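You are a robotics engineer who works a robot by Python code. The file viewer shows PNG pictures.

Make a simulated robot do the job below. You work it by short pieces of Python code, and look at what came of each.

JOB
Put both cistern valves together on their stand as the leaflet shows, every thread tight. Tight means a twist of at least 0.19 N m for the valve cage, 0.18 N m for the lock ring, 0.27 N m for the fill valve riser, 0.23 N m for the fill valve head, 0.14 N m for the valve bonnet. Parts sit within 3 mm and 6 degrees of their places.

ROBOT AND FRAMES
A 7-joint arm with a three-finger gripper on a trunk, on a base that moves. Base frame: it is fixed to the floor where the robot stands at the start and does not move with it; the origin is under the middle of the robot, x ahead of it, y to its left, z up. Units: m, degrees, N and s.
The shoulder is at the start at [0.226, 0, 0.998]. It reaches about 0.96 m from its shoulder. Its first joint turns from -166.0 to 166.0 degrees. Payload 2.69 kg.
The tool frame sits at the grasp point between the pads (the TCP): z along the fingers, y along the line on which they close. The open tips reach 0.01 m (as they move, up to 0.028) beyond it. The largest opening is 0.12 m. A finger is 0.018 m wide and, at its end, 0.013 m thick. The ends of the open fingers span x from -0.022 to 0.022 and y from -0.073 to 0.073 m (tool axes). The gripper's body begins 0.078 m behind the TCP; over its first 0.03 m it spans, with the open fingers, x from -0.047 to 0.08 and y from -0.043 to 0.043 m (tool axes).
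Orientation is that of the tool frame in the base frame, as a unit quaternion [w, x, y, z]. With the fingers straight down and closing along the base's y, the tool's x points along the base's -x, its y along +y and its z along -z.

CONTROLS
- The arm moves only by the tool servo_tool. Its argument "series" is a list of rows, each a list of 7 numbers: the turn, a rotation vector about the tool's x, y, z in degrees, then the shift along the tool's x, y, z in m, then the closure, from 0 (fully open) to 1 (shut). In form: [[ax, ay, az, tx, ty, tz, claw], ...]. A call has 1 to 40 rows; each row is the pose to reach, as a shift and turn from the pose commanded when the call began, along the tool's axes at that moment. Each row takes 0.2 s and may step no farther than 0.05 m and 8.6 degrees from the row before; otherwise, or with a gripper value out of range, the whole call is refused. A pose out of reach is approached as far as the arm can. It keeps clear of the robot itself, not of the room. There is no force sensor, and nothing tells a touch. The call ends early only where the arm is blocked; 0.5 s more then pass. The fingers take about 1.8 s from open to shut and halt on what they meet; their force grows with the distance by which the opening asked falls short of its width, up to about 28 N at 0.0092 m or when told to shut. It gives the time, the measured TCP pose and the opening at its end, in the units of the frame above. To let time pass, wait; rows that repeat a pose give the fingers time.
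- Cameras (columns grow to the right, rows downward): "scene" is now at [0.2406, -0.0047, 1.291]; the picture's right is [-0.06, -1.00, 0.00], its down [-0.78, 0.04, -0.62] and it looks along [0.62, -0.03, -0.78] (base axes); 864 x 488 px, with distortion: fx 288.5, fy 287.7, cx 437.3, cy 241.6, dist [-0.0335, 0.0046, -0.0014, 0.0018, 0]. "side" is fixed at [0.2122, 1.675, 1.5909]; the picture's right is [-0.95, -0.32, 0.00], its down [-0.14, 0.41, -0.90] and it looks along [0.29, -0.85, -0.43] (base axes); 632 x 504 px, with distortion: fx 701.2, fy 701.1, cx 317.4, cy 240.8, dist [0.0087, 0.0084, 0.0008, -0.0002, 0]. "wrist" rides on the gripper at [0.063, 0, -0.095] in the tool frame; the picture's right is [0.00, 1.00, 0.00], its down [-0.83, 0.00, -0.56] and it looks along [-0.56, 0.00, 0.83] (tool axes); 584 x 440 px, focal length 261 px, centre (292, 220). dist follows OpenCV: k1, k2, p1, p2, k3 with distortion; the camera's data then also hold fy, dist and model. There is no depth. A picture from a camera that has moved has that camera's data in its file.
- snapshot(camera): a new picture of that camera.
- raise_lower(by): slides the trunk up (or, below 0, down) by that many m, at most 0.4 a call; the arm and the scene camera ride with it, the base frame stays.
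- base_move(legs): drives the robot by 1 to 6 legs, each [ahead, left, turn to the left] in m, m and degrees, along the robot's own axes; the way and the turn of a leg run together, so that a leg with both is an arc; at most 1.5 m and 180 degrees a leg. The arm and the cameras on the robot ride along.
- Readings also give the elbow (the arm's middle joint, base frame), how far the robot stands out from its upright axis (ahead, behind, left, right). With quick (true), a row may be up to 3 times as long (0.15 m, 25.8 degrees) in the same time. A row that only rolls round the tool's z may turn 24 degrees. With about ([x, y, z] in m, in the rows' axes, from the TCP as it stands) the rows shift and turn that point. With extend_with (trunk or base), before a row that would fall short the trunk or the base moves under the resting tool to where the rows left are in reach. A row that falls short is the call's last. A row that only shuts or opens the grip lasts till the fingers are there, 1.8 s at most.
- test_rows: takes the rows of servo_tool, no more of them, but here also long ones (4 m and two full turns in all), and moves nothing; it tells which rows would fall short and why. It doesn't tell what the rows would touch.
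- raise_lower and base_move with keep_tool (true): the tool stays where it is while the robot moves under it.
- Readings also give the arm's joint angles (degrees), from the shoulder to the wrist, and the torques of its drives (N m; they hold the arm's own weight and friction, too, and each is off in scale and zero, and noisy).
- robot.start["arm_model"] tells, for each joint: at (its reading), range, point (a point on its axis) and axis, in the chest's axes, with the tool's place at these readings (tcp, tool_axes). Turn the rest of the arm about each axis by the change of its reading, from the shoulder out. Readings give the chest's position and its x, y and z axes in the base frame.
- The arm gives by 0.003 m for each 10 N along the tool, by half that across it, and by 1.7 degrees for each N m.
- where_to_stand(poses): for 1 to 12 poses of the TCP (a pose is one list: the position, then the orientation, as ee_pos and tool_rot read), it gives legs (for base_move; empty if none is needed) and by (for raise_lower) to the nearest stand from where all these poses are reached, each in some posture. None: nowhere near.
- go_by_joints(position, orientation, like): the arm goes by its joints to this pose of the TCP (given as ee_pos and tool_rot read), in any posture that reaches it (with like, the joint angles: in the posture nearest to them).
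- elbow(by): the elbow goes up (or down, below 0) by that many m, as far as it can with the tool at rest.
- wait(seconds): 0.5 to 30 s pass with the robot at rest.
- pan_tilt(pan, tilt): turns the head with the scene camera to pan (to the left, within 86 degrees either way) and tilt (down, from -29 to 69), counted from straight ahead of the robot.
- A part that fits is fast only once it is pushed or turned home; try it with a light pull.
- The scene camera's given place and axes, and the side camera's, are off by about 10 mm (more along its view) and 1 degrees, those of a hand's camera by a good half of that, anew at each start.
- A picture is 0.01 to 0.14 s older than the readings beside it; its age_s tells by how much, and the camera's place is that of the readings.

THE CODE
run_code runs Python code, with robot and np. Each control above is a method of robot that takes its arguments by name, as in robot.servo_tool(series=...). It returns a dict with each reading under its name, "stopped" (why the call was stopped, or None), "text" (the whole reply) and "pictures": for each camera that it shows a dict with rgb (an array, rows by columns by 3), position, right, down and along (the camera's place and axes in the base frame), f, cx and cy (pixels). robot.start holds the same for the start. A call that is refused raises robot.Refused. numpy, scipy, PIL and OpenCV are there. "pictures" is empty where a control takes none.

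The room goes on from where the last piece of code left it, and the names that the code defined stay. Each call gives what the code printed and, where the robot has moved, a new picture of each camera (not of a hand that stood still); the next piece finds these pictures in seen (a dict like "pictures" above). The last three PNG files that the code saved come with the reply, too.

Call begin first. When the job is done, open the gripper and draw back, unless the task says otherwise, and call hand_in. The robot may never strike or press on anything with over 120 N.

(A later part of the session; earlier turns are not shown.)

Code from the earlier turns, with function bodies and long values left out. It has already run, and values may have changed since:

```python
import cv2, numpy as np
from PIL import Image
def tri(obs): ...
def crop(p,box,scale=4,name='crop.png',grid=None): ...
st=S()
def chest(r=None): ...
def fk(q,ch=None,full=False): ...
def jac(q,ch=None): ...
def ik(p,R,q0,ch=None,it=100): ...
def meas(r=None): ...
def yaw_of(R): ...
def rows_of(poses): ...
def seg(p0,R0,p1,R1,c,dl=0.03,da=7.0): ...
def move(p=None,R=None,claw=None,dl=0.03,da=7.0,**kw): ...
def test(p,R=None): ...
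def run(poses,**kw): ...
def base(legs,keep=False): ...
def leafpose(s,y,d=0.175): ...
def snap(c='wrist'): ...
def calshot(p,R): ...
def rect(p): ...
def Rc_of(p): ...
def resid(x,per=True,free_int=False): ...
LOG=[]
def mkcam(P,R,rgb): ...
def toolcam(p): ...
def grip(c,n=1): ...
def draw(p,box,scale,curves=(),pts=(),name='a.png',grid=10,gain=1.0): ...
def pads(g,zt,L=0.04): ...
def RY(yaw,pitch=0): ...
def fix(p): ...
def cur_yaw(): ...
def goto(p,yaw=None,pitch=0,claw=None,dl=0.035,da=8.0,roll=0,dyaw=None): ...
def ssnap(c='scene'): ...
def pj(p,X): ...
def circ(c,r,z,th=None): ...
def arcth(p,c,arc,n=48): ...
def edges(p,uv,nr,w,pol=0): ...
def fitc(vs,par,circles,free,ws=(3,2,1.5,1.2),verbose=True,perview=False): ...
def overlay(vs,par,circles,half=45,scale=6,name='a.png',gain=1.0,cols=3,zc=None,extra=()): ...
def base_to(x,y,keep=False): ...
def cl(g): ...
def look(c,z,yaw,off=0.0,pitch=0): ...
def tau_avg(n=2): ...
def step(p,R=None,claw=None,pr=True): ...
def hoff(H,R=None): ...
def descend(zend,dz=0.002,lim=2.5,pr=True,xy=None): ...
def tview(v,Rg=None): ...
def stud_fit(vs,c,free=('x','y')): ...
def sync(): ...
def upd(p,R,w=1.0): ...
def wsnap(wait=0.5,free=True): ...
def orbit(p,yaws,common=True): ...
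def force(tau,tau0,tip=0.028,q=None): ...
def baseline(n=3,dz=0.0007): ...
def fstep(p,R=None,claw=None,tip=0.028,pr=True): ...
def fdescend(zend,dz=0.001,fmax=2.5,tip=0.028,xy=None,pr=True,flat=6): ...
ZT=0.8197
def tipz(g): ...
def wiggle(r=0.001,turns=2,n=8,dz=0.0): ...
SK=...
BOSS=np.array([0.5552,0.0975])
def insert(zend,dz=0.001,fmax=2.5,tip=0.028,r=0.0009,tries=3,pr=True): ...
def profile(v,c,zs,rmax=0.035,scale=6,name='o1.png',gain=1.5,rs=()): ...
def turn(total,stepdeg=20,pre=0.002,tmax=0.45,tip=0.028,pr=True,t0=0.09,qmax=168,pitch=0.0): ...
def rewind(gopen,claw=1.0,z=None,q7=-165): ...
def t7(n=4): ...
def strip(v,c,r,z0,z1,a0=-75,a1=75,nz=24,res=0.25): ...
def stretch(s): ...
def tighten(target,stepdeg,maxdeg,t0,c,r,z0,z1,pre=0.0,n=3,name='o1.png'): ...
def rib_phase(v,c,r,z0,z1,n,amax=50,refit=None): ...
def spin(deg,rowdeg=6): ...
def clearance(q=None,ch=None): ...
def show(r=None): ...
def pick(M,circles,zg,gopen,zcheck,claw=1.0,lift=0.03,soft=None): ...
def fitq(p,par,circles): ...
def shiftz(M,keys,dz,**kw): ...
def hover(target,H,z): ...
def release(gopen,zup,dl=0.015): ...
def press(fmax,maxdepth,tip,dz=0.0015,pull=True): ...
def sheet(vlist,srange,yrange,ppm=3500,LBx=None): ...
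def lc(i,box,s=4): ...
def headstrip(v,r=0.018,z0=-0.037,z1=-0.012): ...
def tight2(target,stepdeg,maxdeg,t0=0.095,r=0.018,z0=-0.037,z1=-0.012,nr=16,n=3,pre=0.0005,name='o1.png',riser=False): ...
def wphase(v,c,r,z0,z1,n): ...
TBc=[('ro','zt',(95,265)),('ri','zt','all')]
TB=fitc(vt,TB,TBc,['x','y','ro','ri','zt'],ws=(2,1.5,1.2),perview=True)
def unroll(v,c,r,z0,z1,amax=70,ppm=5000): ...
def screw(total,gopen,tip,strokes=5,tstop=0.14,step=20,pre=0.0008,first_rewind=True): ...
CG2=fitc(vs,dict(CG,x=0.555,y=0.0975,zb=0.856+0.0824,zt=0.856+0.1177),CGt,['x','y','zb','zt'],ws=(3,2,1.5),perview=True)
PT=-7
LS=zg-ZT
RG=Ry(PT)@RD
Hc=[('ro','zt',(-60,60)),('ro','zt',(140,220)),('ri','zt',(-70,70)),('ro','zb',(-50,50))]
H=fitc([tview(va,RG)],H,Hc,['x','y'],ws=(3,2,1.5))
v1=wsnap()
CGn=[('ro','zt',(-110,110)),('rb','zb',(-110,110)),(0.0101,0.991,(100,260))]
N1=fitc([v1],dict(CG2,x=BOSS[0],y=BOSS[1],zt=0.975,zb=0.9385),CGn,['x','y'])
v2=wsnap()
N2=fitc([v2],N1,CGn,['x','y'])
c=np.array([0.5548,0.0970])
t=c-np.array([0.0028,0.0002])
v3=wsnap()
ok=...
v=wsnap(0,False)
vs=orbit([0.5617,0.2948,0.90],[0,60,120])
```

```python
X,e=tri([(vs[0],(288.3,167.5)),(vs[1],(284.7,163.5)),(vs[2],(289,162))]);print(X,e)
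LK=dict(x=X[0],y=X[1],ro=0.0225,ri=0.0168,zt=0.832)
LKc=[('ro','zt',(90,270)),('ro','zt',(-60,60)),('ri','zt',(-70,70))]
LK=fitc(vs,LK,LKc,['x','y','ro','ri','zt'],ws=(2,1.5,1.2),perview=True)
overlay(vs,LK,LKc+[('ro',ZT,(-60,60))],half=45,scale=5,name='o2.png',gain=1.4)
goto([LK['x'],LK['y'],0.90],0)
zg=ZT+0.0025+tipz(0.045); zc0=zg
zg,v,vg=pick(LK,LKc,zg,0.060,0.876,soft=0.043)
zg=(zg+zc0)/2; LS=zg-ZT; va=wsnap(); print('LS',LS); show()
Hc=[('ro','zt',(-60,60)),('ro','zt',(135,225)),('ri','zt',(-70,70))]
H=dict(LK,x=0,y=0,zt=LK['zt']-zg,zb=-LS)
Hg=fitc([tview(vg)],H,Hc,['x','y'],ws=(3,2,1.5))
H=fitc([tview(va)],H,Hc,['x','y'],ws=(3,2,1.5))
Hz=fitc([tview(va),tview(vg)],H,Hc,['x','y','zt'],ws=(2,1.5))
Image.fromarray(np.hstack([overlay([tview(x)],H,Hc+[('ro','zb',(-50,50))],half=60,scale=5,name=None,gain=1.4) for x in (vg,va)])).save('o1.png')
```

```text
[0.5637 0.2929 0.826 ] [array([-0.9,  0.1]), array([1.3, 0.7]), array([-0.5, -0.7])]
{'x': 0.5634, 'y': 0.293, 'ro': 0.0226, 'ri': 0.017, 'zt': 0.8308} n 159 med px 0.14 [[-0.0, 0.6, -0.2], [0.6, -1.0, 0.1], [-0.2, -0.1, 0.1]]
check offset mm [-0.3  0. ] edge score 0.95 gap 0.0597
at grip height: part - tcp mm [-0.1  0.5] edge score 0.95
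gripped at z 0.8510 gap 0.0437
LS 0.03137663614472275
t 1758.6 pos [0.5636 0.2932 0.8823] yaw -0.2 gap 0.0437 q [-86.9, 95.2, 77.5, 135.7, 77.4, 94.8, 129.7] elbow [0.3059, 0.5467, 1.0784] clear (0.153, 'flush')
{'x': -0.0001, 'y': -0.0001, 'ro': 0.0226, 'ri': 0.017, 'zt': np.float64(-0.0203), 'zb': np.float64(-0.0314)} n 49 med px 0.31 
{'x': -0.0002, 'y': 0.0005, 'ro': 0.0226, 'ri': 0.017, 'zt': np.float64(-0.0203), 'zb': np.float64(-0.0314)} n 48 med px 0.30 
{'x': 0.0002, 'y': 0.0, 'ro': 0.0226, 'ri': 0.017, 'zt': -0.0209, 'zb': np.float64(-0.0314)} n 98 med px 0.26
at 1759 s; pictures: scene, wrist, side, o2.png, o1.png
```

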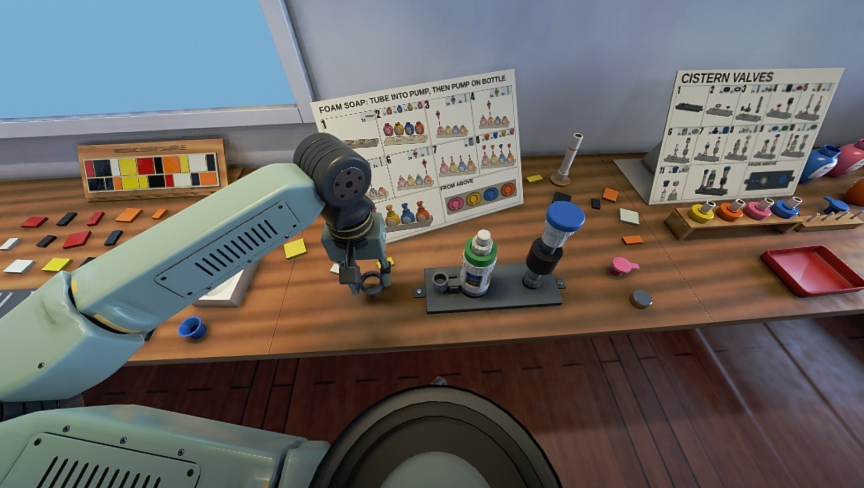

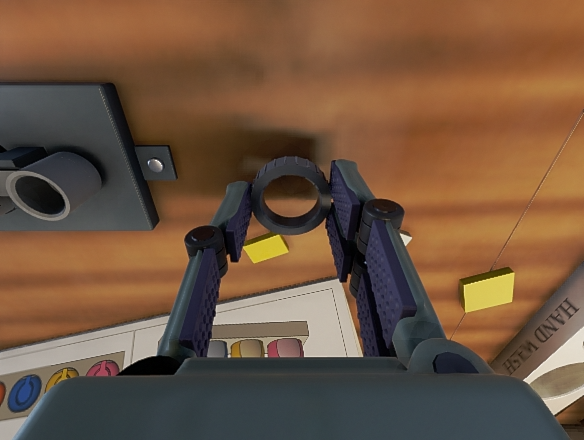

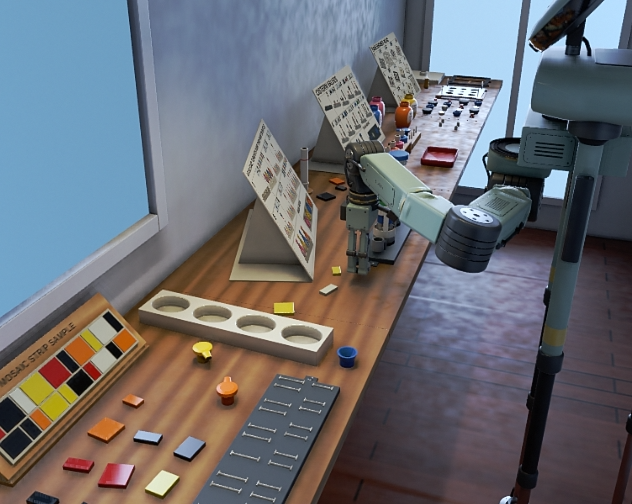

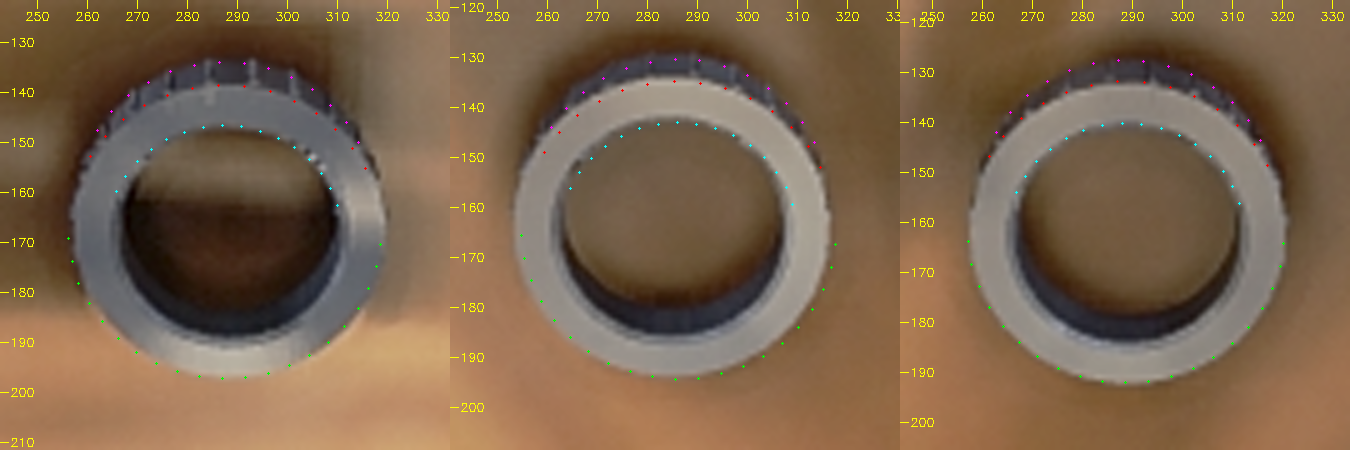

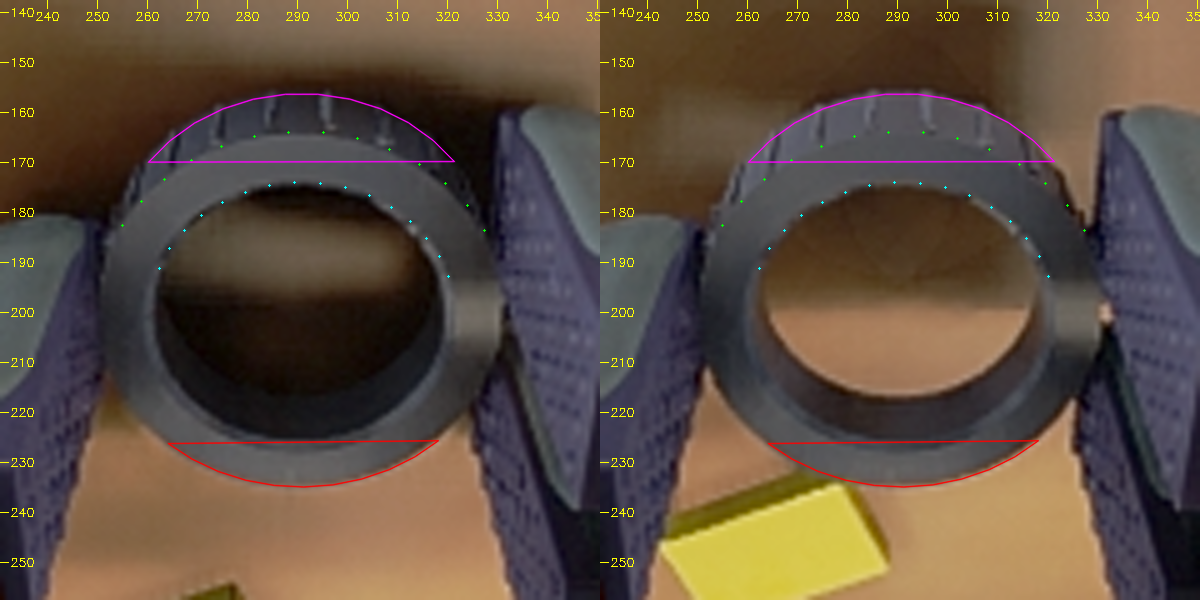

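```python
H=dict(H,x=0.0,y=0.0002)
move([0.563,0.295,1.0]); move([0.555,0.33,1.09]); goto(st.p,dyaw=200)
base_to(0.02,-0.08); show()
CGn=[('ro','zt',(-110,110)),(0.026,0.957,(-130,130)),(0.0101,0.991,(100,260))]
v1=look(BOSS,1.065,240,off=0.045); show()
N1=fitc([v1],dict(CG2,x=BOSS[0],y=BOSS[1],zt=0.975),CGn,['x','y'])
v2=look(BOSS,1.052,300,off=0.04); show(); N2=fitc([v2],N1,CGn,['x','y'])
Image.fromarray(np.hstack([overlay([v1],N1,CGn,half=55,scale=5,name=None),overlay([v2],N2,CGn,half=55,scale=5,name=None)])).save('o1.png')
```

```text
base [0.0232, -0.083, 0.5] None
t 1769.9 pos [0.551  0.0631 1.0903] yaw -159.0 gap 0.0437 q [-90.8, 111.7, 54.8, 116.2, 53.1, 108.6, -59.2] elbow [0.2689, 0.2471, 1.1902] clear (0.199, 'fill')
t 1771.9 pos [0.5336 0.0586 1.0667] yaw -120.3 gap 0.0437 q [-95.5, 112.3, 55.6, 121.7, 51.9, 104.2, -97.5] elbow [0.2463, 0.2469, 1.1939] clear (0.203, 'fill')
{'x': 0.5556, 'y': 0.0978, 'zt': 0.975, 'ro': 0.0154, 'ri': 0.0106, 'rb': 0.028, 'zb': 0.9391} n 78 med px 0.29 
t 1774.5 pos [0.5747 0.063  1.0533] yaw -59.8 gap 0.0437 q [-90.1, 112.9, 61.8, 117.2, 56.1, 102.1, -156.4] elbow [0.2797, 0.2455, 1.1936] clear (0.199, 'fill')
{'x': 0.5548, 'y': 0.0985, 'zt': 0.975, 'ro': 0.0154, 'ri': 0.0106, 'rb': 0.028, 'zb': 0.9391} n 85 med px 0.48
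at 1775 s; pictures: scene, wrist, side, o1.png
```

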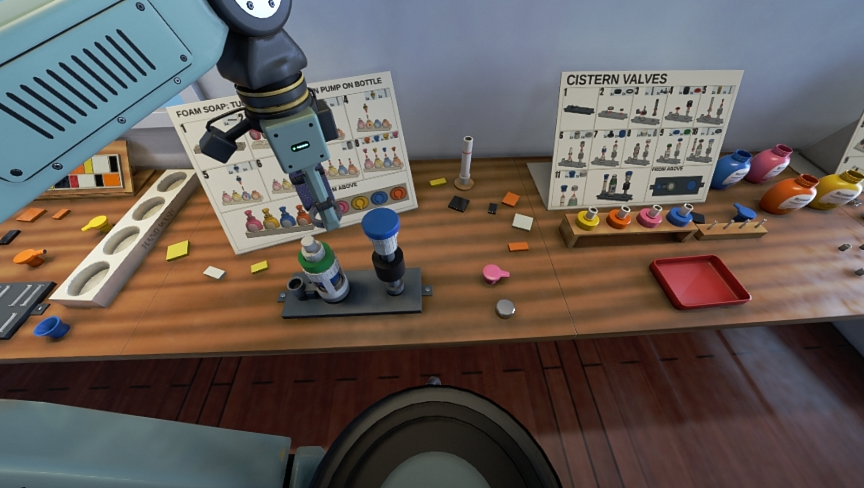

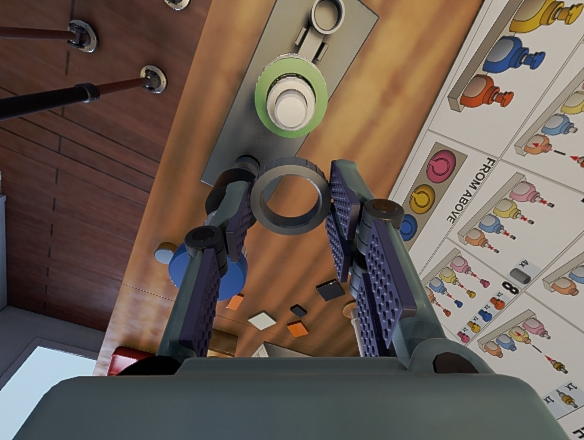

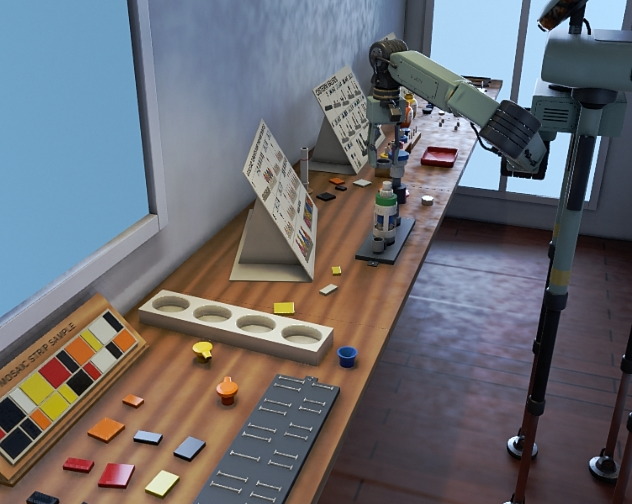

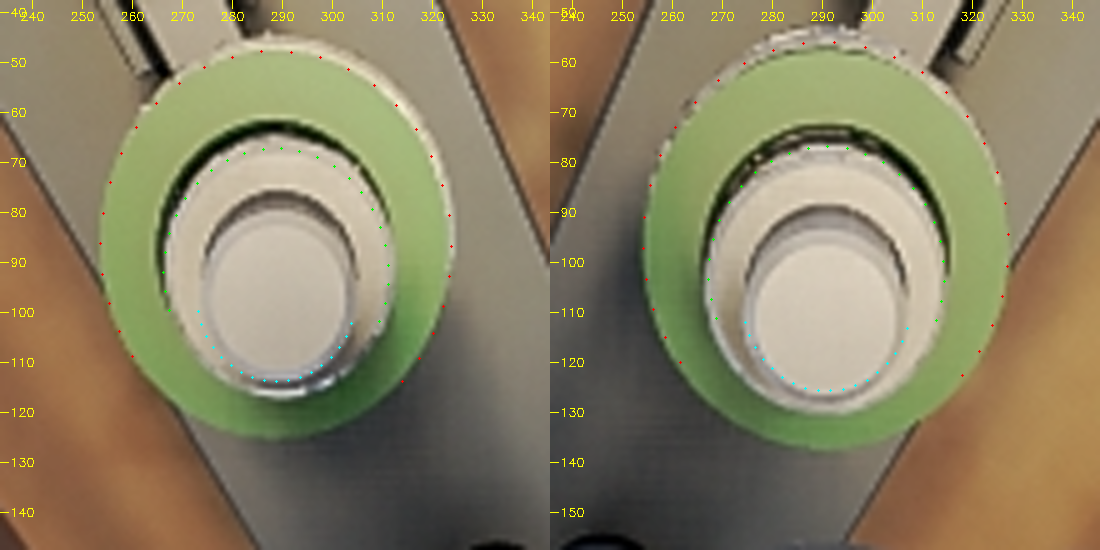

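```python
c=np.array([0.5553,0.0977])
goto(st.p,305)
v3=hover(c,H,0.9925+LS+0.005)
t=c-hoff(H); move([t[0],t[1],0.975+LS+0.004],dl=0.006); v4=wsnap(); move([t[0],t[1],0.975+LS+0.004]); print(v4['tcp'][0],t)
baseline()
ok=insert(0.975+LS-0.016,dz=0.001,fmax=2.5,tip=LS,tries=1); print(ok,'ring bottom',st.r['ee_pos'][2]-LS)
v=wsnap(0,False); Image.fromarray(np.hstack([overlay([tview(x)],H,Hc,half=60,scale=4,name=None,gain=1.3) for x in (v3,v4,v)])).save('o1.png')
```

```text
hover: held at [0.5548 0.098 ] target [0.5553 0.0977]
[0.5545 0.0979 1.0104] [0.5551 0.0976]
cmd [0.5551 0.0976 1.0094] z 1.0093 d [-0.1  0.7 -0.1] F [-0.3  0.1  0.7] rot [-0.1 -0.   0.1] gap 0.0437 t7 0.07
cmd [0.5551 0.0976 1.0084] z 1.0093 d [-0.2  0.7  0.9] F [ 0.1  0.1 -0.8] rot [-0.1 -0.   0.1] gap 0.0437 t7 0.07
cmd [0.5551 0.0976 1.0074] z 1.0077 d [-1.1  1.3  0.3] F [-0.3 -0.1  0.5] rot [-0.1 -0.   0.1] gap 0.0437 t7 0.08
cmd [0.5551 0.0976 1.0064] z 1.0061 d [-0.4  0.5 -0.3] F [-0.2  0.1  0.5] rot [-0.1 -0.   0.1] gap 0.0437 t7 0.13
cmd [0.5551 0.0976 1.0054] z 1.0052 d [-1.6  0.6 -0.2] F [-0.2 -0.1  0.3] rot [-0.1 -0.   0.1] gap 0.0437 t7 0.08
cmd [0.5551 0.0976 1.0044] z 1.0052 d [-0.9  1.   0.8] F [-0.3 -0.   1.1] rot [-0.1 -0.   0.1] gap 0.0437 t7 0.07
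cmd [0.5551 0.0976 1.0034] z 1.0038 d [-1.2  1.5  0.4] F [ 0.2 -0.1 -0. ] rot [-0.1 -0.   0.1] gap 0.0437 t7 0.11
cmd [0.5551 0.0976 1.0024] z 1.0036 d [-1.1  1.4  1.2] F [-0.  -0.3  2.7] rot [-0.1 -0.   0.1] gap 0.0437 t7 0.08
force stop at z 1.0036 [-0.  -0.3  2.7]
after wiggle: z 1.0020 d [-0.4  0.9 -0.4] F [-1.2 -1.2 -0.1]
cmd [0.5551 0.0976 1.0014] z 1.0012 d [-0.1  0.3 -0.2] F [ 0.6 -2.9  0.1] rot [-0.2 -0.1  0. ] gap 0.0437 t7 0.14
cmd [0.5551 0.0976 1.0004] z 1.0007 d [-0.3  0.6  0.3] F [ 0.4 -1.5 -0.4] rot [-0.  -0.1  0. ] gap 0.0437 t7 0.1
cmd [0.5551 0.0976 0.9994] z 0.9993 d [-0.2 -0.2 -0.1] F [ 0.4 -2.7  1. ] rot [-0.1  0.1 -0.1] gap 0.0437 t7 0.15
cmd [0.5551 0.0976 0.9984] z 0.9986 d [0.5 0.1 0.2] F [ 0.1 -1.3  0. ] rot [-0.1 -0.   0.1] gap 0.0437 t7 0.07
cmd [0.5551 0.0976 0.9974] z 0.9971 d [-1.2 -0.7 -0.3] F [-0.2 -1.   1.3] rot [0.  0.  0.1] gap 0.0437 t7 0.07
cmd [0.5551 0.0976 0.9964] z 0.9971 d [-1.2 -0.7  0.7] F [-0.2 -0.5  2.9] rot [0.  0.  0.1] gap 0.0437 t7 0.04
force stop at z 0.9971 [-0.2 -0.5  2.9]
False ring bottom 0.9657233638552772
at 1793 s; pictures: scene, wrist, side, o1.png
```

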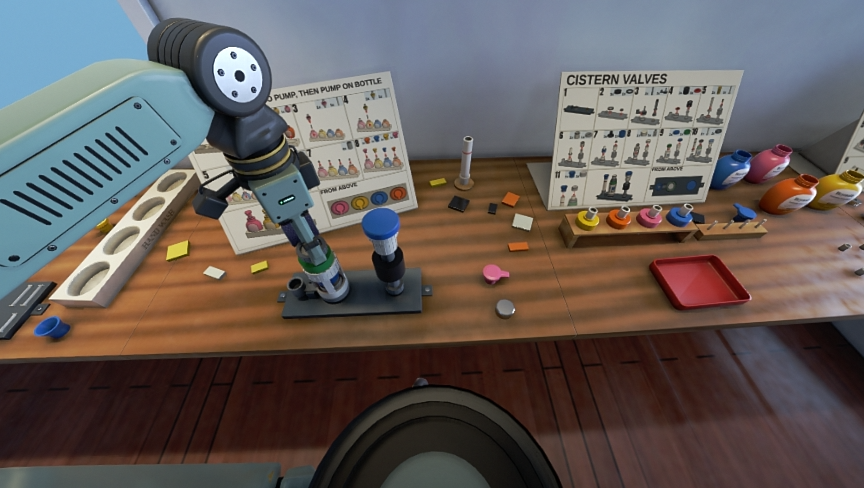

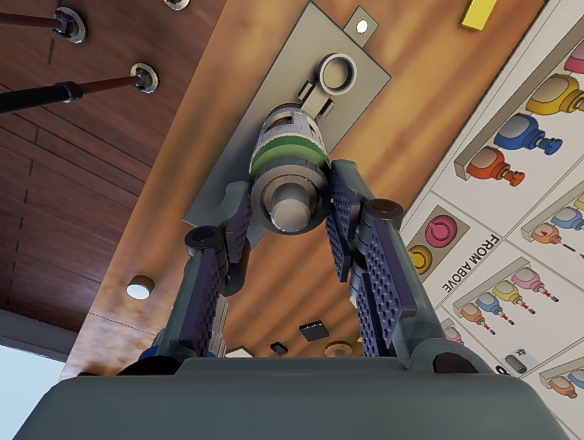

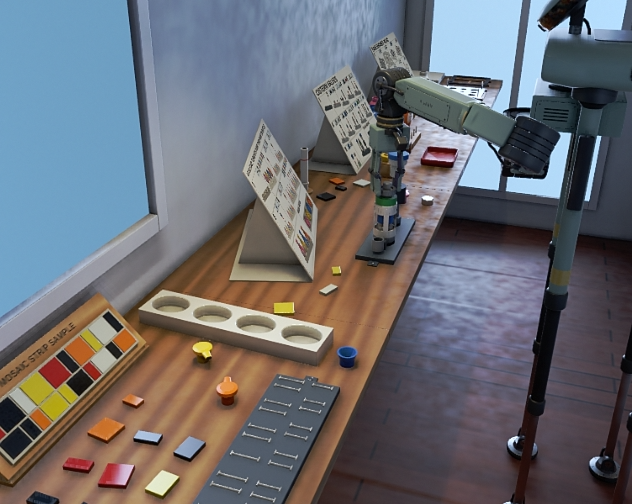

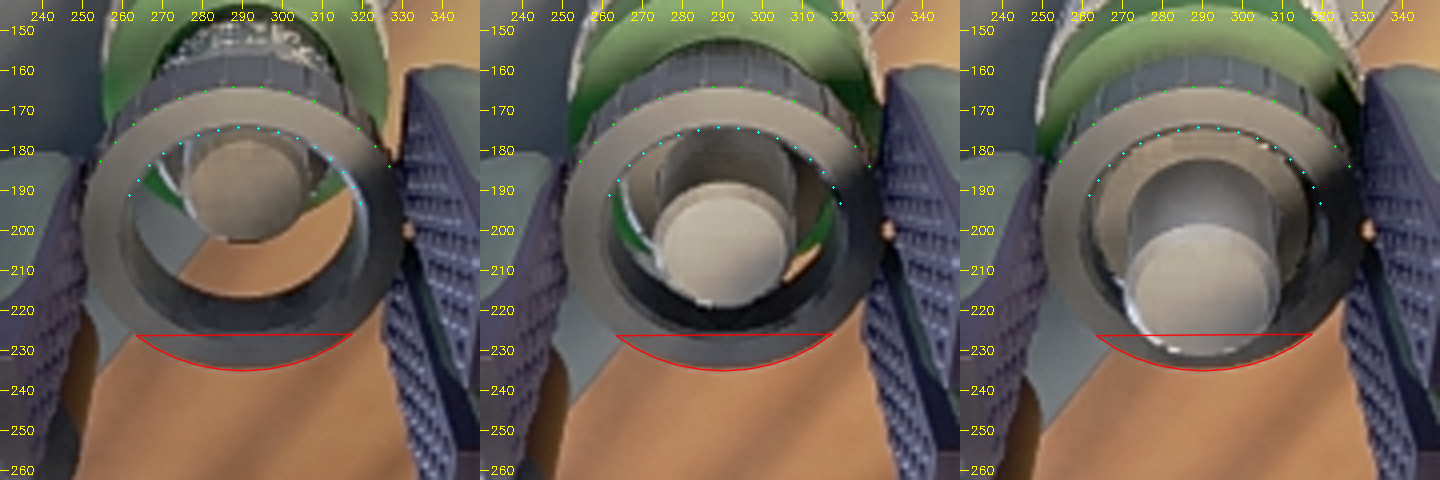

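```python
move(st.p+[0,-0.0005,0])
r=turn(320,stepdeg=20,pre=0.0016,tmax=0.2,tip=LS,t0=0.095,pitch=0.002); print(r); show()
v=wsnap(0,False); Hn=fitc([tview(v)],H,Hc[:1]+[('ro','zt',(-100,-60)),('ro','zt',(60,100)),('ri','zt',(-70,70))],['x','y','zt'],ws=(2,1.5))
overlay([tview(v)],Hn,Hc,half=60,scale=5,name='o1.png',gain=1.3); None
```

```text
turned 20 q7 -138.3 z 0.9970 d [-1.3 -0.2  1.6] F [ 0.7 -0.5  2.6] rot [ 0.1 -0.1  0.1] T 0.05 gap 0.0437
turned 40 q7 -118.5 z 0.9969 d [-1.4 -0.2  1.6] F [ 0.5 -0.4  3.1] rot [ 0.  -0.  -0.2] T 0.01 gap 0.0437
turned 60 q7 -98.6 z 0.9968 d [-1.4 -0.1  1.6] F [ 0.5 -0.6  2.8] rot [-0.  -0.2 -0.1] T 0.01 gap 0.0437
turned 80 q7 -78.8 z 0.9967 d [-1.4  0.   1.6] F [ 0.4 -0.6  2.8] rot [ 0.1 -0.1  0.1] T 0.05 gap 0.0437
turned 100 q7 -59.1 z 0.9966 d [-1.3  0.   1.6] F [-0.4 -0.4  3.2] rot [ 0.1 -0.1  0. ] T 0.07 gap 0.0437
turned 120 q7 -39.4 z 0.9961 d [-0.7  1.5  1.2] F [-0.4  1.3  4. ] rot [ 0.2 -0.1  0.1] T 0.04 gap 0.0437
turned 140 q7 -19.4 z 0.9960 d [-0.6  1.5  1.4] F [-0.2  1.8  3.8] rot [ 0.2 -0.2  0. ] T 0.04 gap 0.0437
turned 160 q7 0.7 z 0.9958 d [-0.5  1.9  1.4] F [-0.7 -0.4  4.2] rot [ 0.2 -0.2  0.2] T 0.04 gap 0.0437
turned 180 q7 20.5 z 0.9957 d [-0.6  1.6  1.5] F [0.7 0.3 2. ] rot [ 0.2 -0.3  0.1] T 0.05 gap 0.0437
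turned 200 q7 40.7 z 0.9956 d [-0.3  1.6  1.6] F [ 1.4 -0.   4.1] rot [ 0.2 -0.2 -0.1] T 0.04 gap 0.0437
turned 220 q7 61.5 z 0.9960 d [0.8 0.2 2.1] F [ 1.4 -0.5  3.7] rot [ 0.1 -0.3  0. ] T 0.05 gap 0.0437
turned 240 q7 81.4 z 0.9959 d [0.8 0.2 1.9] F [ 1.6 -0.4  3.6] rot [-0.  -0.4  0.2] T 0.05 gap 0.0437
turned 260 q7 101.3 z 0.9958 d [0.9 0.1 1.7] F [ 0.8 -0.2  3.2] rot [-0.1 -0.3  0.1] T 0.04 gap 0.0437
turned 280 q7 121.4 z 0.9957 d [0.6 0.2 1.7] F [ 0.5 -0.   3.2] rot [-0.3 -0.4  0.1] T 0.04 gap 0.0437
turned 300 q7 141.3 z 0.9955 d [ 0.5 -0.2  1.6] F [ 0.2 -1.1  2.9] rot [ 0.  -0.2 -0.1] T 0.01 gap 0.0437
turned 320 q7 159.7 z 0.9947 d [-0.9 -0.1  0.9] F [ 1.1 -0.8  1.8] rot [-0.  -0.2  0. ] T 0.05 gap 0.0437
(320, 0.05499999999999999)
t 1803.3 pos [0.5542 0.097  0.9947] yaw -14.9 gap 0.0437 q [-94.0, 101.7, 63.8, 123.6, 65.2, 104.1, 159.7] elbow [0.2544, 0.2714, 1.1285] clear (0.161, 'fill')
{'x': -0.0003, 'y': -0.0, 'ro': 0.0226, 'ri': 0.017, 'zt': -0.0193, 'zb': np.float64(-0.0314)} n 48 med px 0.29
at 1803 s; pictures: scene, wrist, side, o1.png
```

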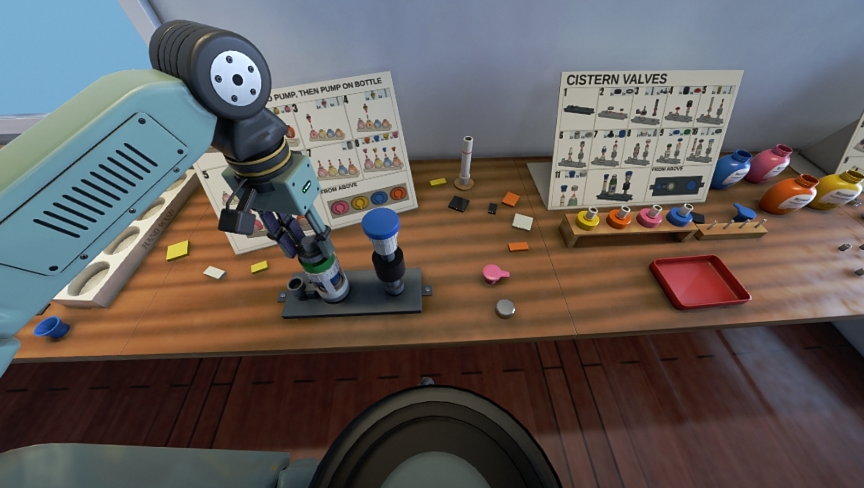

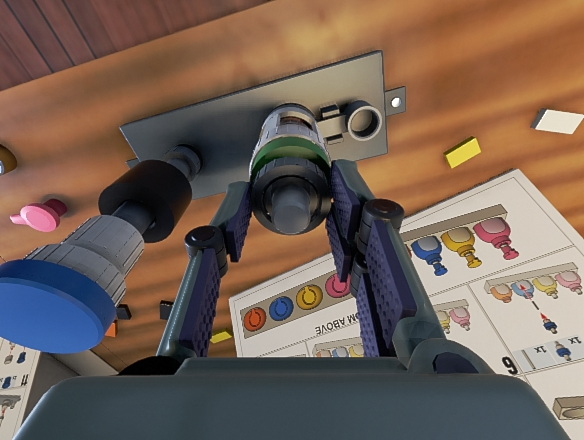

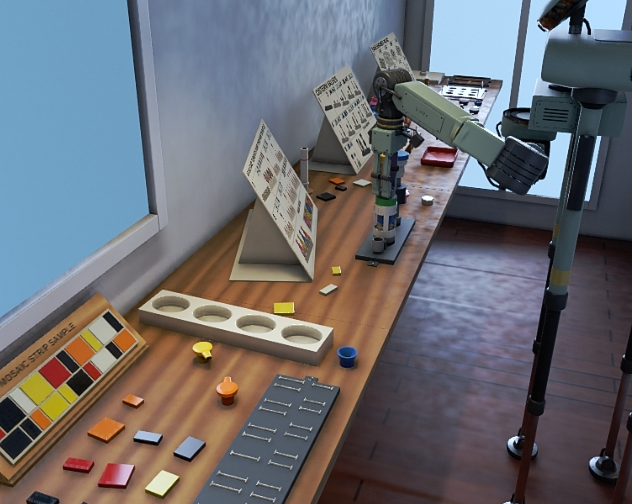

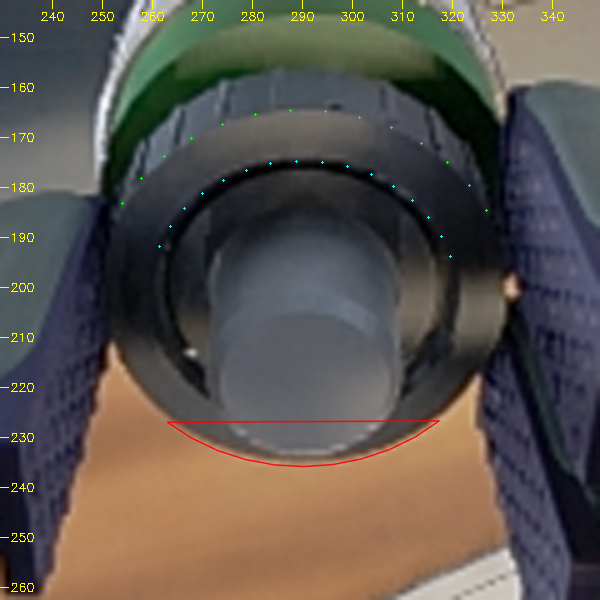

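```python
total=320; stop=False
for k in range(5):
    zr=0.9657-total/360*0.002+0.0322
    rewind(0.060,z=zr); Ts=[]; z0=st.r['ee_pos'][2]
    while st.r['joint angles'][6]<160:
        d,T=turn(15,stepdeg=15,pre=0.0005,tmax=9,tip=LS,t0=0.095,pitch=0.002,pr=False); total+=d; Ts.append(T)
        if T>0.2: stop=True; break
    print('stroke',k,'total',total,'z',round(zr,4),z0,st.r['ee_pos'][2],'gap',st.r['finger_gap'],'F',force(st.r['joint torques'],st.tau0,LS).round(1),'T',np.round(Ts,2))
    if stop: break
v=wsnap(0,False); overlay([tview(v)],H,Hc,half=60,scale=5,name='o1.png',gain=1.3); show()
```

```text
stroke 0 total 650 z 0.9961 0.9966 0.9936 gap 0.0442 F [0.6 2.4 2. ] T [ 0.05 -0.01 -0.04  0.02  0.02  0.02  0.08  0.05  0.02  0.02  0.04  0.02  0.04 -0.02  0.01  0.05  0.04  0.02  0.02  0.02  0.05  0.05]
stroke 1 total 980 z 0.9943 0.9942 0.9918 gap 0.0441 F [ 0.8 -0.   1.4] T [ 0.05  0.02  0.02  0.04  0.05  0.04  0.05  0.04  0.05  0.02  0.05 -0.01 -0.02  0.04  0.05  0.02  0.02  0.02  0.08  0.05  0.01  0.04]
stroke 2 total 1310 z 0.9925 0.9927 0.9902 gap 0.0441 F [0.8 0.2 0.1] T [ 0.04 -0.02  0.08  0.04  0.02  0.06  0.05  0.04 -0.01  0.02  0.04  0.04  0.04  0.01  0.04  0.01 -0.02  0.04  0.02 -0.04  0.06 -0.02]
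stroke 3 total 1460 z 0.9906 0.992 0.9905 gap 0.044 F [ 3.   3.2 -2.9] T [ 0.05  0.04  0.02  0.04 -0.02  0.01  0.05  0.14  0.19  0.28]
t 1892.1 pos [0.5542 0.0982 0.9905] yaw 160.8 gap 0.044 q [-95.7, 105.0, 66.0, 124.0, 64.0, 100.2, -14.4] elbow [0.2427, 0.2666, 1.1448] clear (0.158, 'fill')
at 1892 s; pictures: scene, wrist, side, o1.png
```

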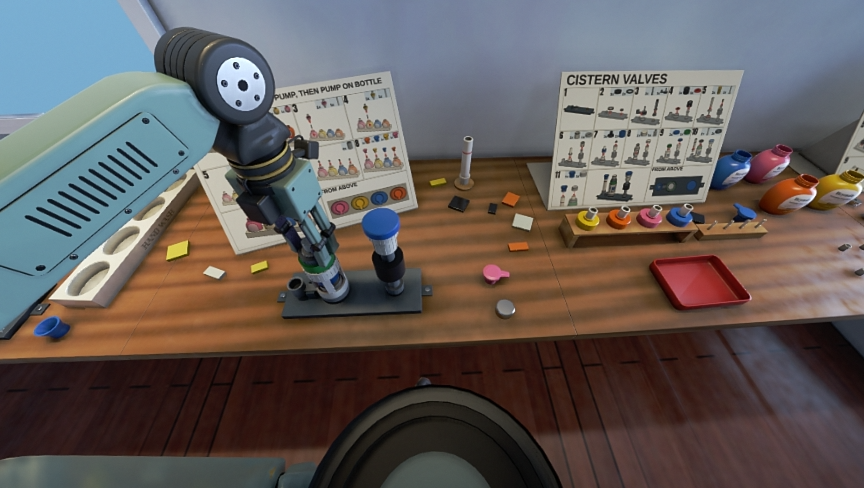

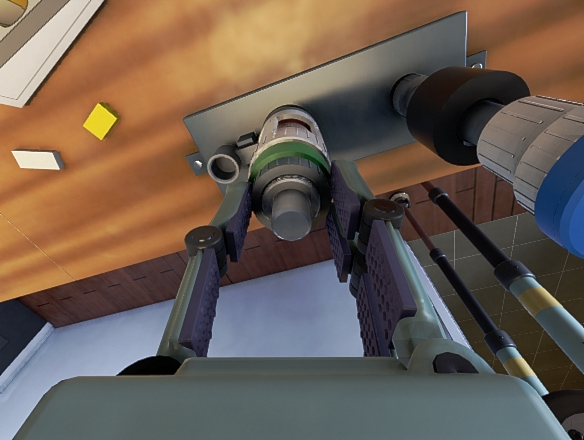

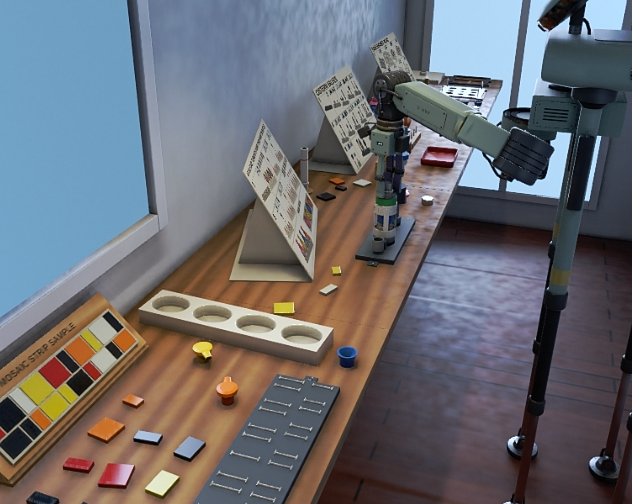

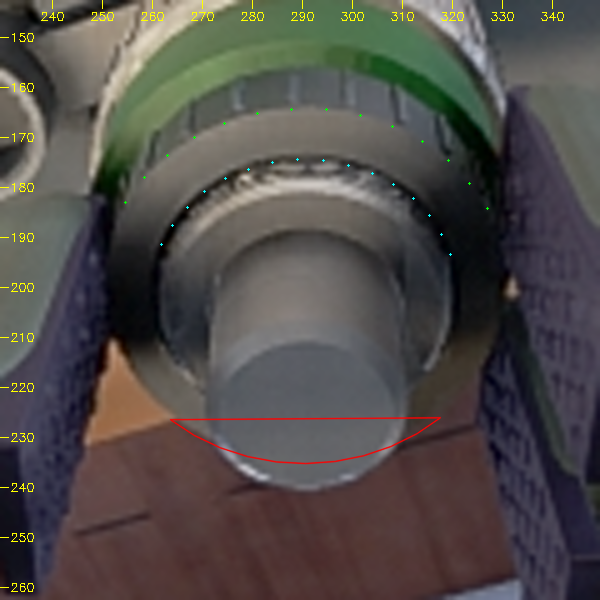

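```python
h,tv5=tight2(0.38,3,24,r=0.0226,z0=-0.031,z1=-0.022,nr=20,n=1,pre=0.0)
```

```text
turned 3 q7 -11.7 z 0.9906 T first 0.30 avg 0.295 twist 0.64 gap 0.044 in-hand phase 3.0 (0.2) 
turned 6 q7 -9.2 z 0.9903 T first 0.27 avg 0.265 twist 0.70 gap 0.044 in-hand phase 6.8 (0.2) 
turned 9 q7 -5.5 z 0.9904 T first 0.31 avg 0.305 twist 0.75 gap 0.044 in-hand phase 12.1 (0.1) 
turned 12 q7 -2.7 z 0.9905 T first 0.33 avg 0.335 twist 0.80 gap 0.044 in-hand phase 13.2 (0.2) 
turned 15 q7 -0.1 z 0.9905 T first 0.30 avg 0.295 twist 0.83 gap 0.044 in-hand phase 13.5 (0.1) 
turned 18 q7 2.4 z 0.9906 T first 0.34 avg 0.345 twist 1.18 gap 0.044 in-hand phase 14.9 (0.2) 
turned 21 q7 6.2 z 0.9905 T first 0.40 avg 0.395 twist 0.88 gap 0.0445 in-hand phase 0.3 (0.3)
at 1896 s; pictures: scene, wrist, side, o1.png
```

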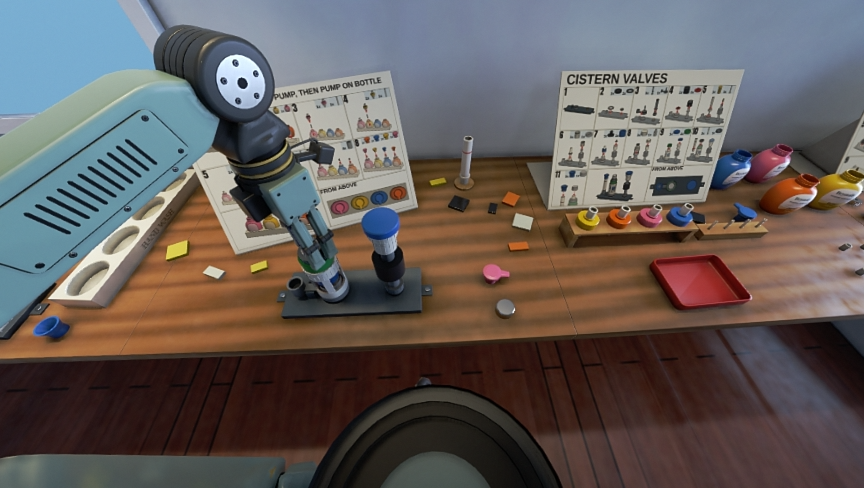

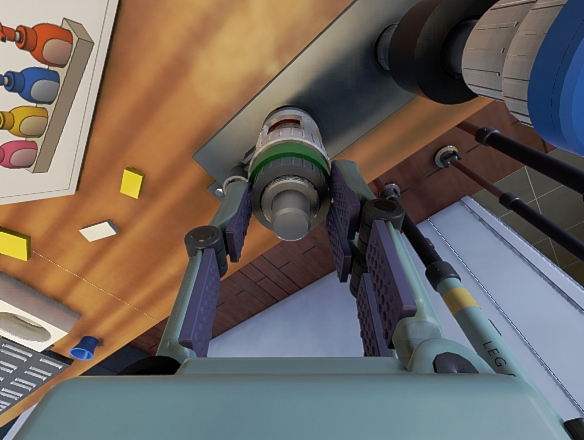

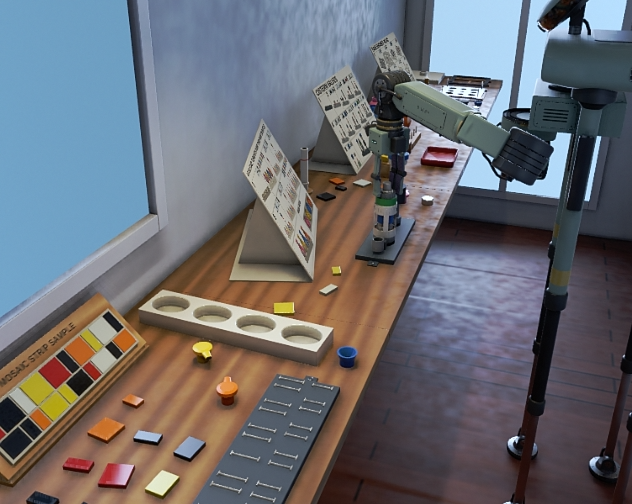

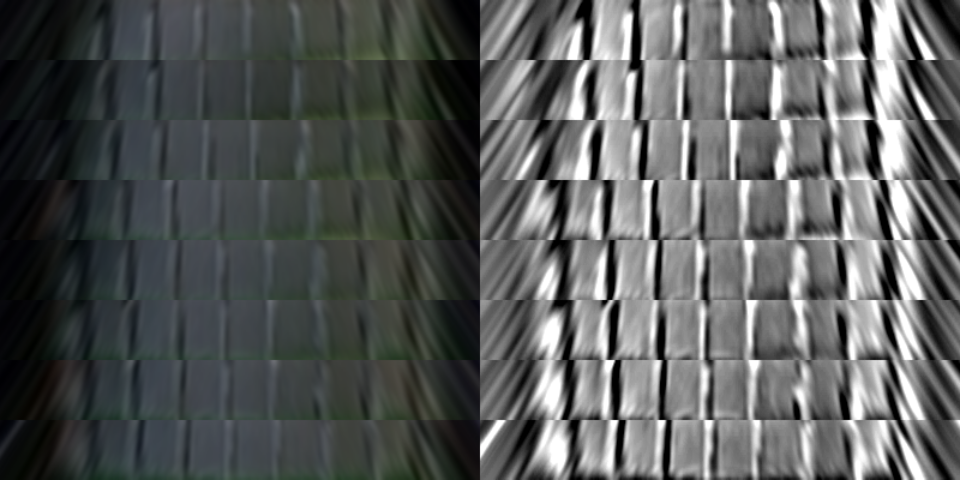

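```python
release(0.060,1.06); print(SK)
SKc=[('ro','zt','all'),('ri','zt',(-70,70))]
goto([0.555,0.163,1.06],180); goto(st.p,dyaw=90)
s1=look((0.555,0.163),1.03,270,off=0.0); s2=look((0.555,0.163),1.04,200,off=0.0); show()
SK2=fitc([s1,s2],dict(x=0.555,y=0.163,ro=0.0143,ri=0.0115,zt=0.871),SKc,['x','y','zt','ro','ri'],perview=True)
overlay([s1,s2],SK2,SKc,half=35,scale=7,name='o1.png',gain=1.4)
goto([0.555,0.10,1.10],120,claw=cl(0.04)); goto([0.555,0.02,1.10],94); base_to(0.06,-0.40); show()
goto([0.75,-0.22,1.07],94); goto([0.87,-0.1875,1.04],94); t1=wsnap(); show()
goto([0.87,-0.1875,1.005],94); t2=wsnap()
goto([0.87,-0.1875,1.005],40); t3=wsnap(); show()
TB=fitc([t1,t2,t3],TB,TBc,['x','y','ro','ri','zt'],ws=(3,2,1.5,1.2),perview=True)
overlay([t1,t2,t3],TB,TBc,half=50,scale=4,name='o2.png',zc=0.92); None
```

```text
{'x': 0.6966722971946031, 'y': -0.21128811448186108, 'ri': 0.011, 'ro': 0.014304224149402469, 'zt': 0.8497099318180861}
t 1905.6 pos [0.5557 0.1643 1.0398] yaw -160.1 gap 0.0597 q [-99.2, 108.1, 64.1, 112.8, 62.6, 105.2, -41.0] elbow [0.2237, 0.2588, 1.167] clear (0.206, 'fill')
{'x': 0.5547, 'y': 0.1633, 'ro': 0.0146, 'ri': 0.0124, 'zt': 0.8689} n 140 med px 0.07 [[0.1, 0.1, -0.0], [-0.1, -0.1, 0.0]]
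base [0.0574, -0.3998, 0.2] None
t 1912.4 pos [ 0.5914 -0.3005  1.0993] yaw 93.7 gap 0.0394 q [-83.6, 111.1, 52.0, 116.6, 51.7, 110.5, 38.8] elbow [0.3462, -0.0758, 1.1883] clear (0.167, 'fill')
t 1915.9 pos [ 0.871  -0.1873  1.0424] yaw 94.0 gap 0.0394 q [-49.3, 108.0, 79.0, 56.3, 80.7, 108.9, 75.9] elbow [0.5297, -0.1624, 1.1547] clear (0.096, 'fill')
t 1919.5 pos [ 0.8687 -0.1858  1.0051] yaw 40.1 gap 0.0394 q [-52.0, 105.8, 81.3, 61.6, 79.8, 105.0, 127.8] elbow [0.5234, -0.1439, 1.1419] clear (0.077, 'fill')
{'x': 0.8701, 'y': -0.1887, 'ro': 0.0105, 'ri': 0.0081, 'zt': 0.9583} n 219 med px 0.08 [[-0.2, -0.4, -0.2], [0.5, 0.1, -0.0], [-0.1, 0.2, 0.3]]
at 1919 s; pictures: scene, wrist, side, o1.png, o2.png
```

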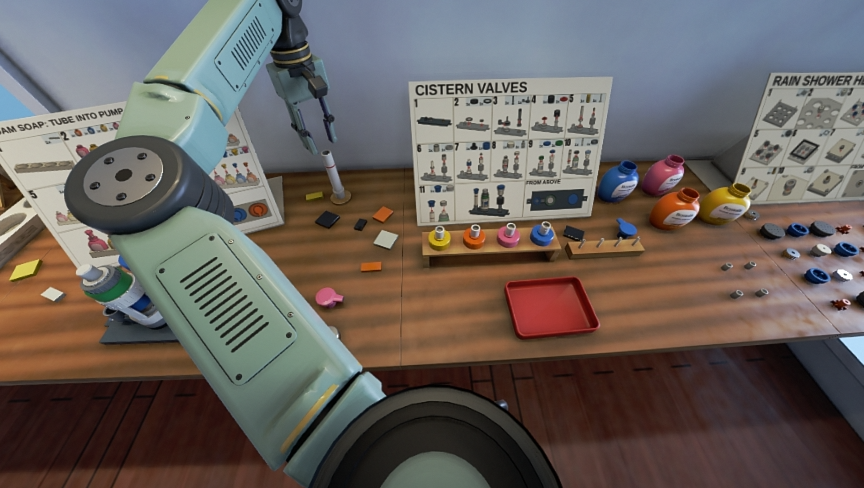

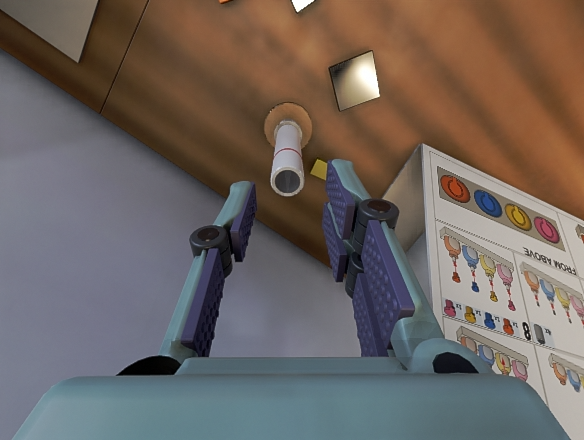

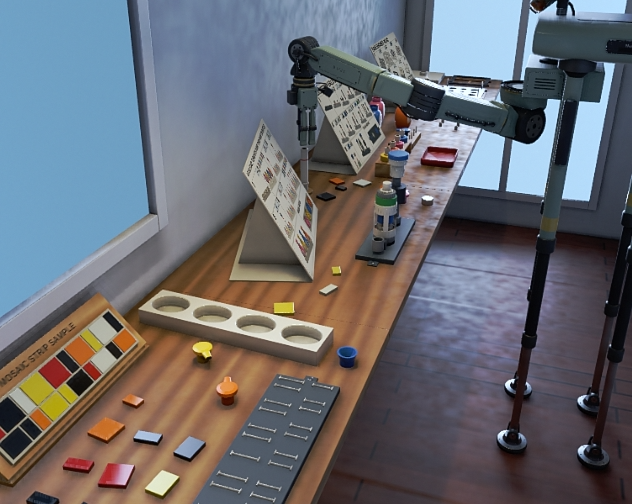

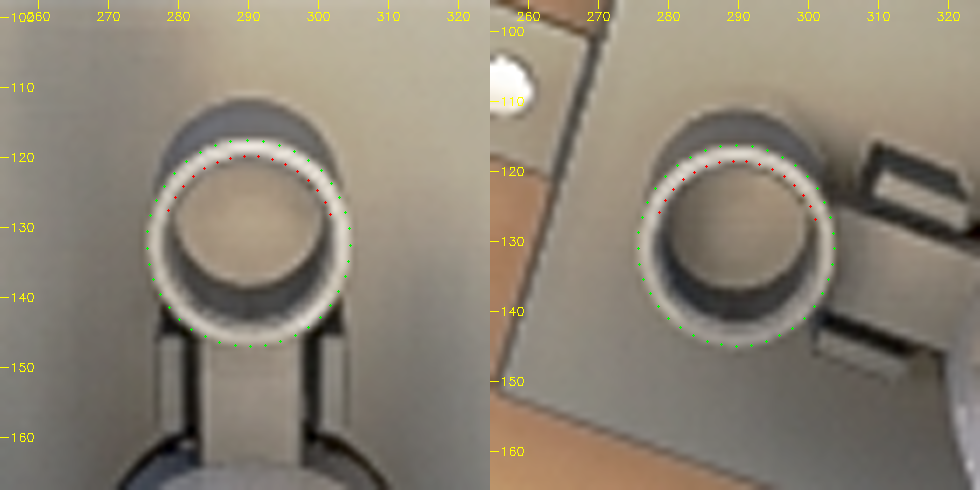

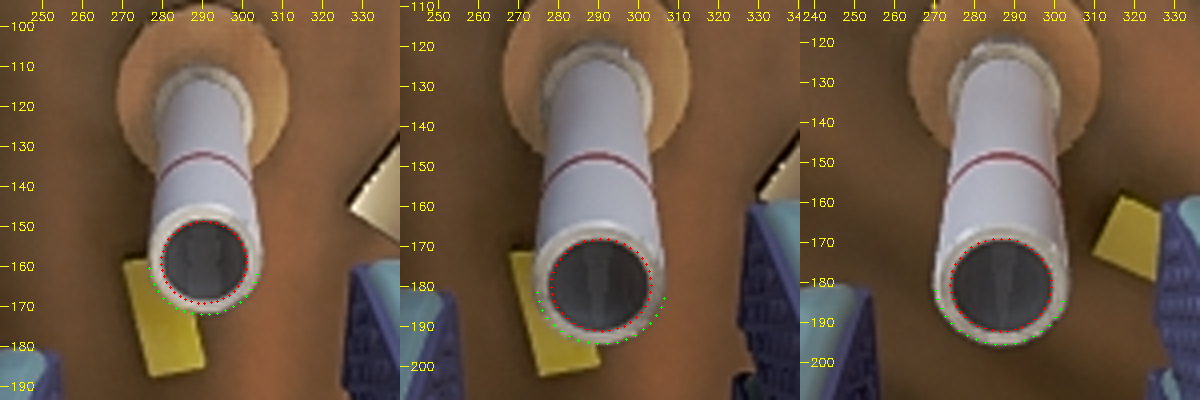

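```python
vv=[x for x in LOG if 1278<x['t']<1287]; print([(x['t'],x['tcp'][0].round(3)) for x in vv])
cT=(0.8701,-0.1882)
ims=[profile(x,cT,(0.805,0.96),rmax=0.03,scale=5,name=None,gain=1.4) for x in vv[1:3]]
ims+=[unroll(x,cT,0.0105,0.805,0.96) for x in vv[1:3]]
hh=min(i.shape[0] for i in ims); Image.fromarray(np.hstack([i[:hh] for i in ims])).save('o1.png')
```

```text
[(1279.2, array([ 0.874, -0.26 ,  0.905])), (1280.5, array([ 0.876, -0.259,  0.882])), (1282.3, array([ 0.877, -0.26 ,  0.855])), (1284.9, array([ 0.876, -0.261,  0.855])), (1286.7, array([ 0.876, -0.261,  0.885]))]
at 1919 s; pictures: o1.png
```

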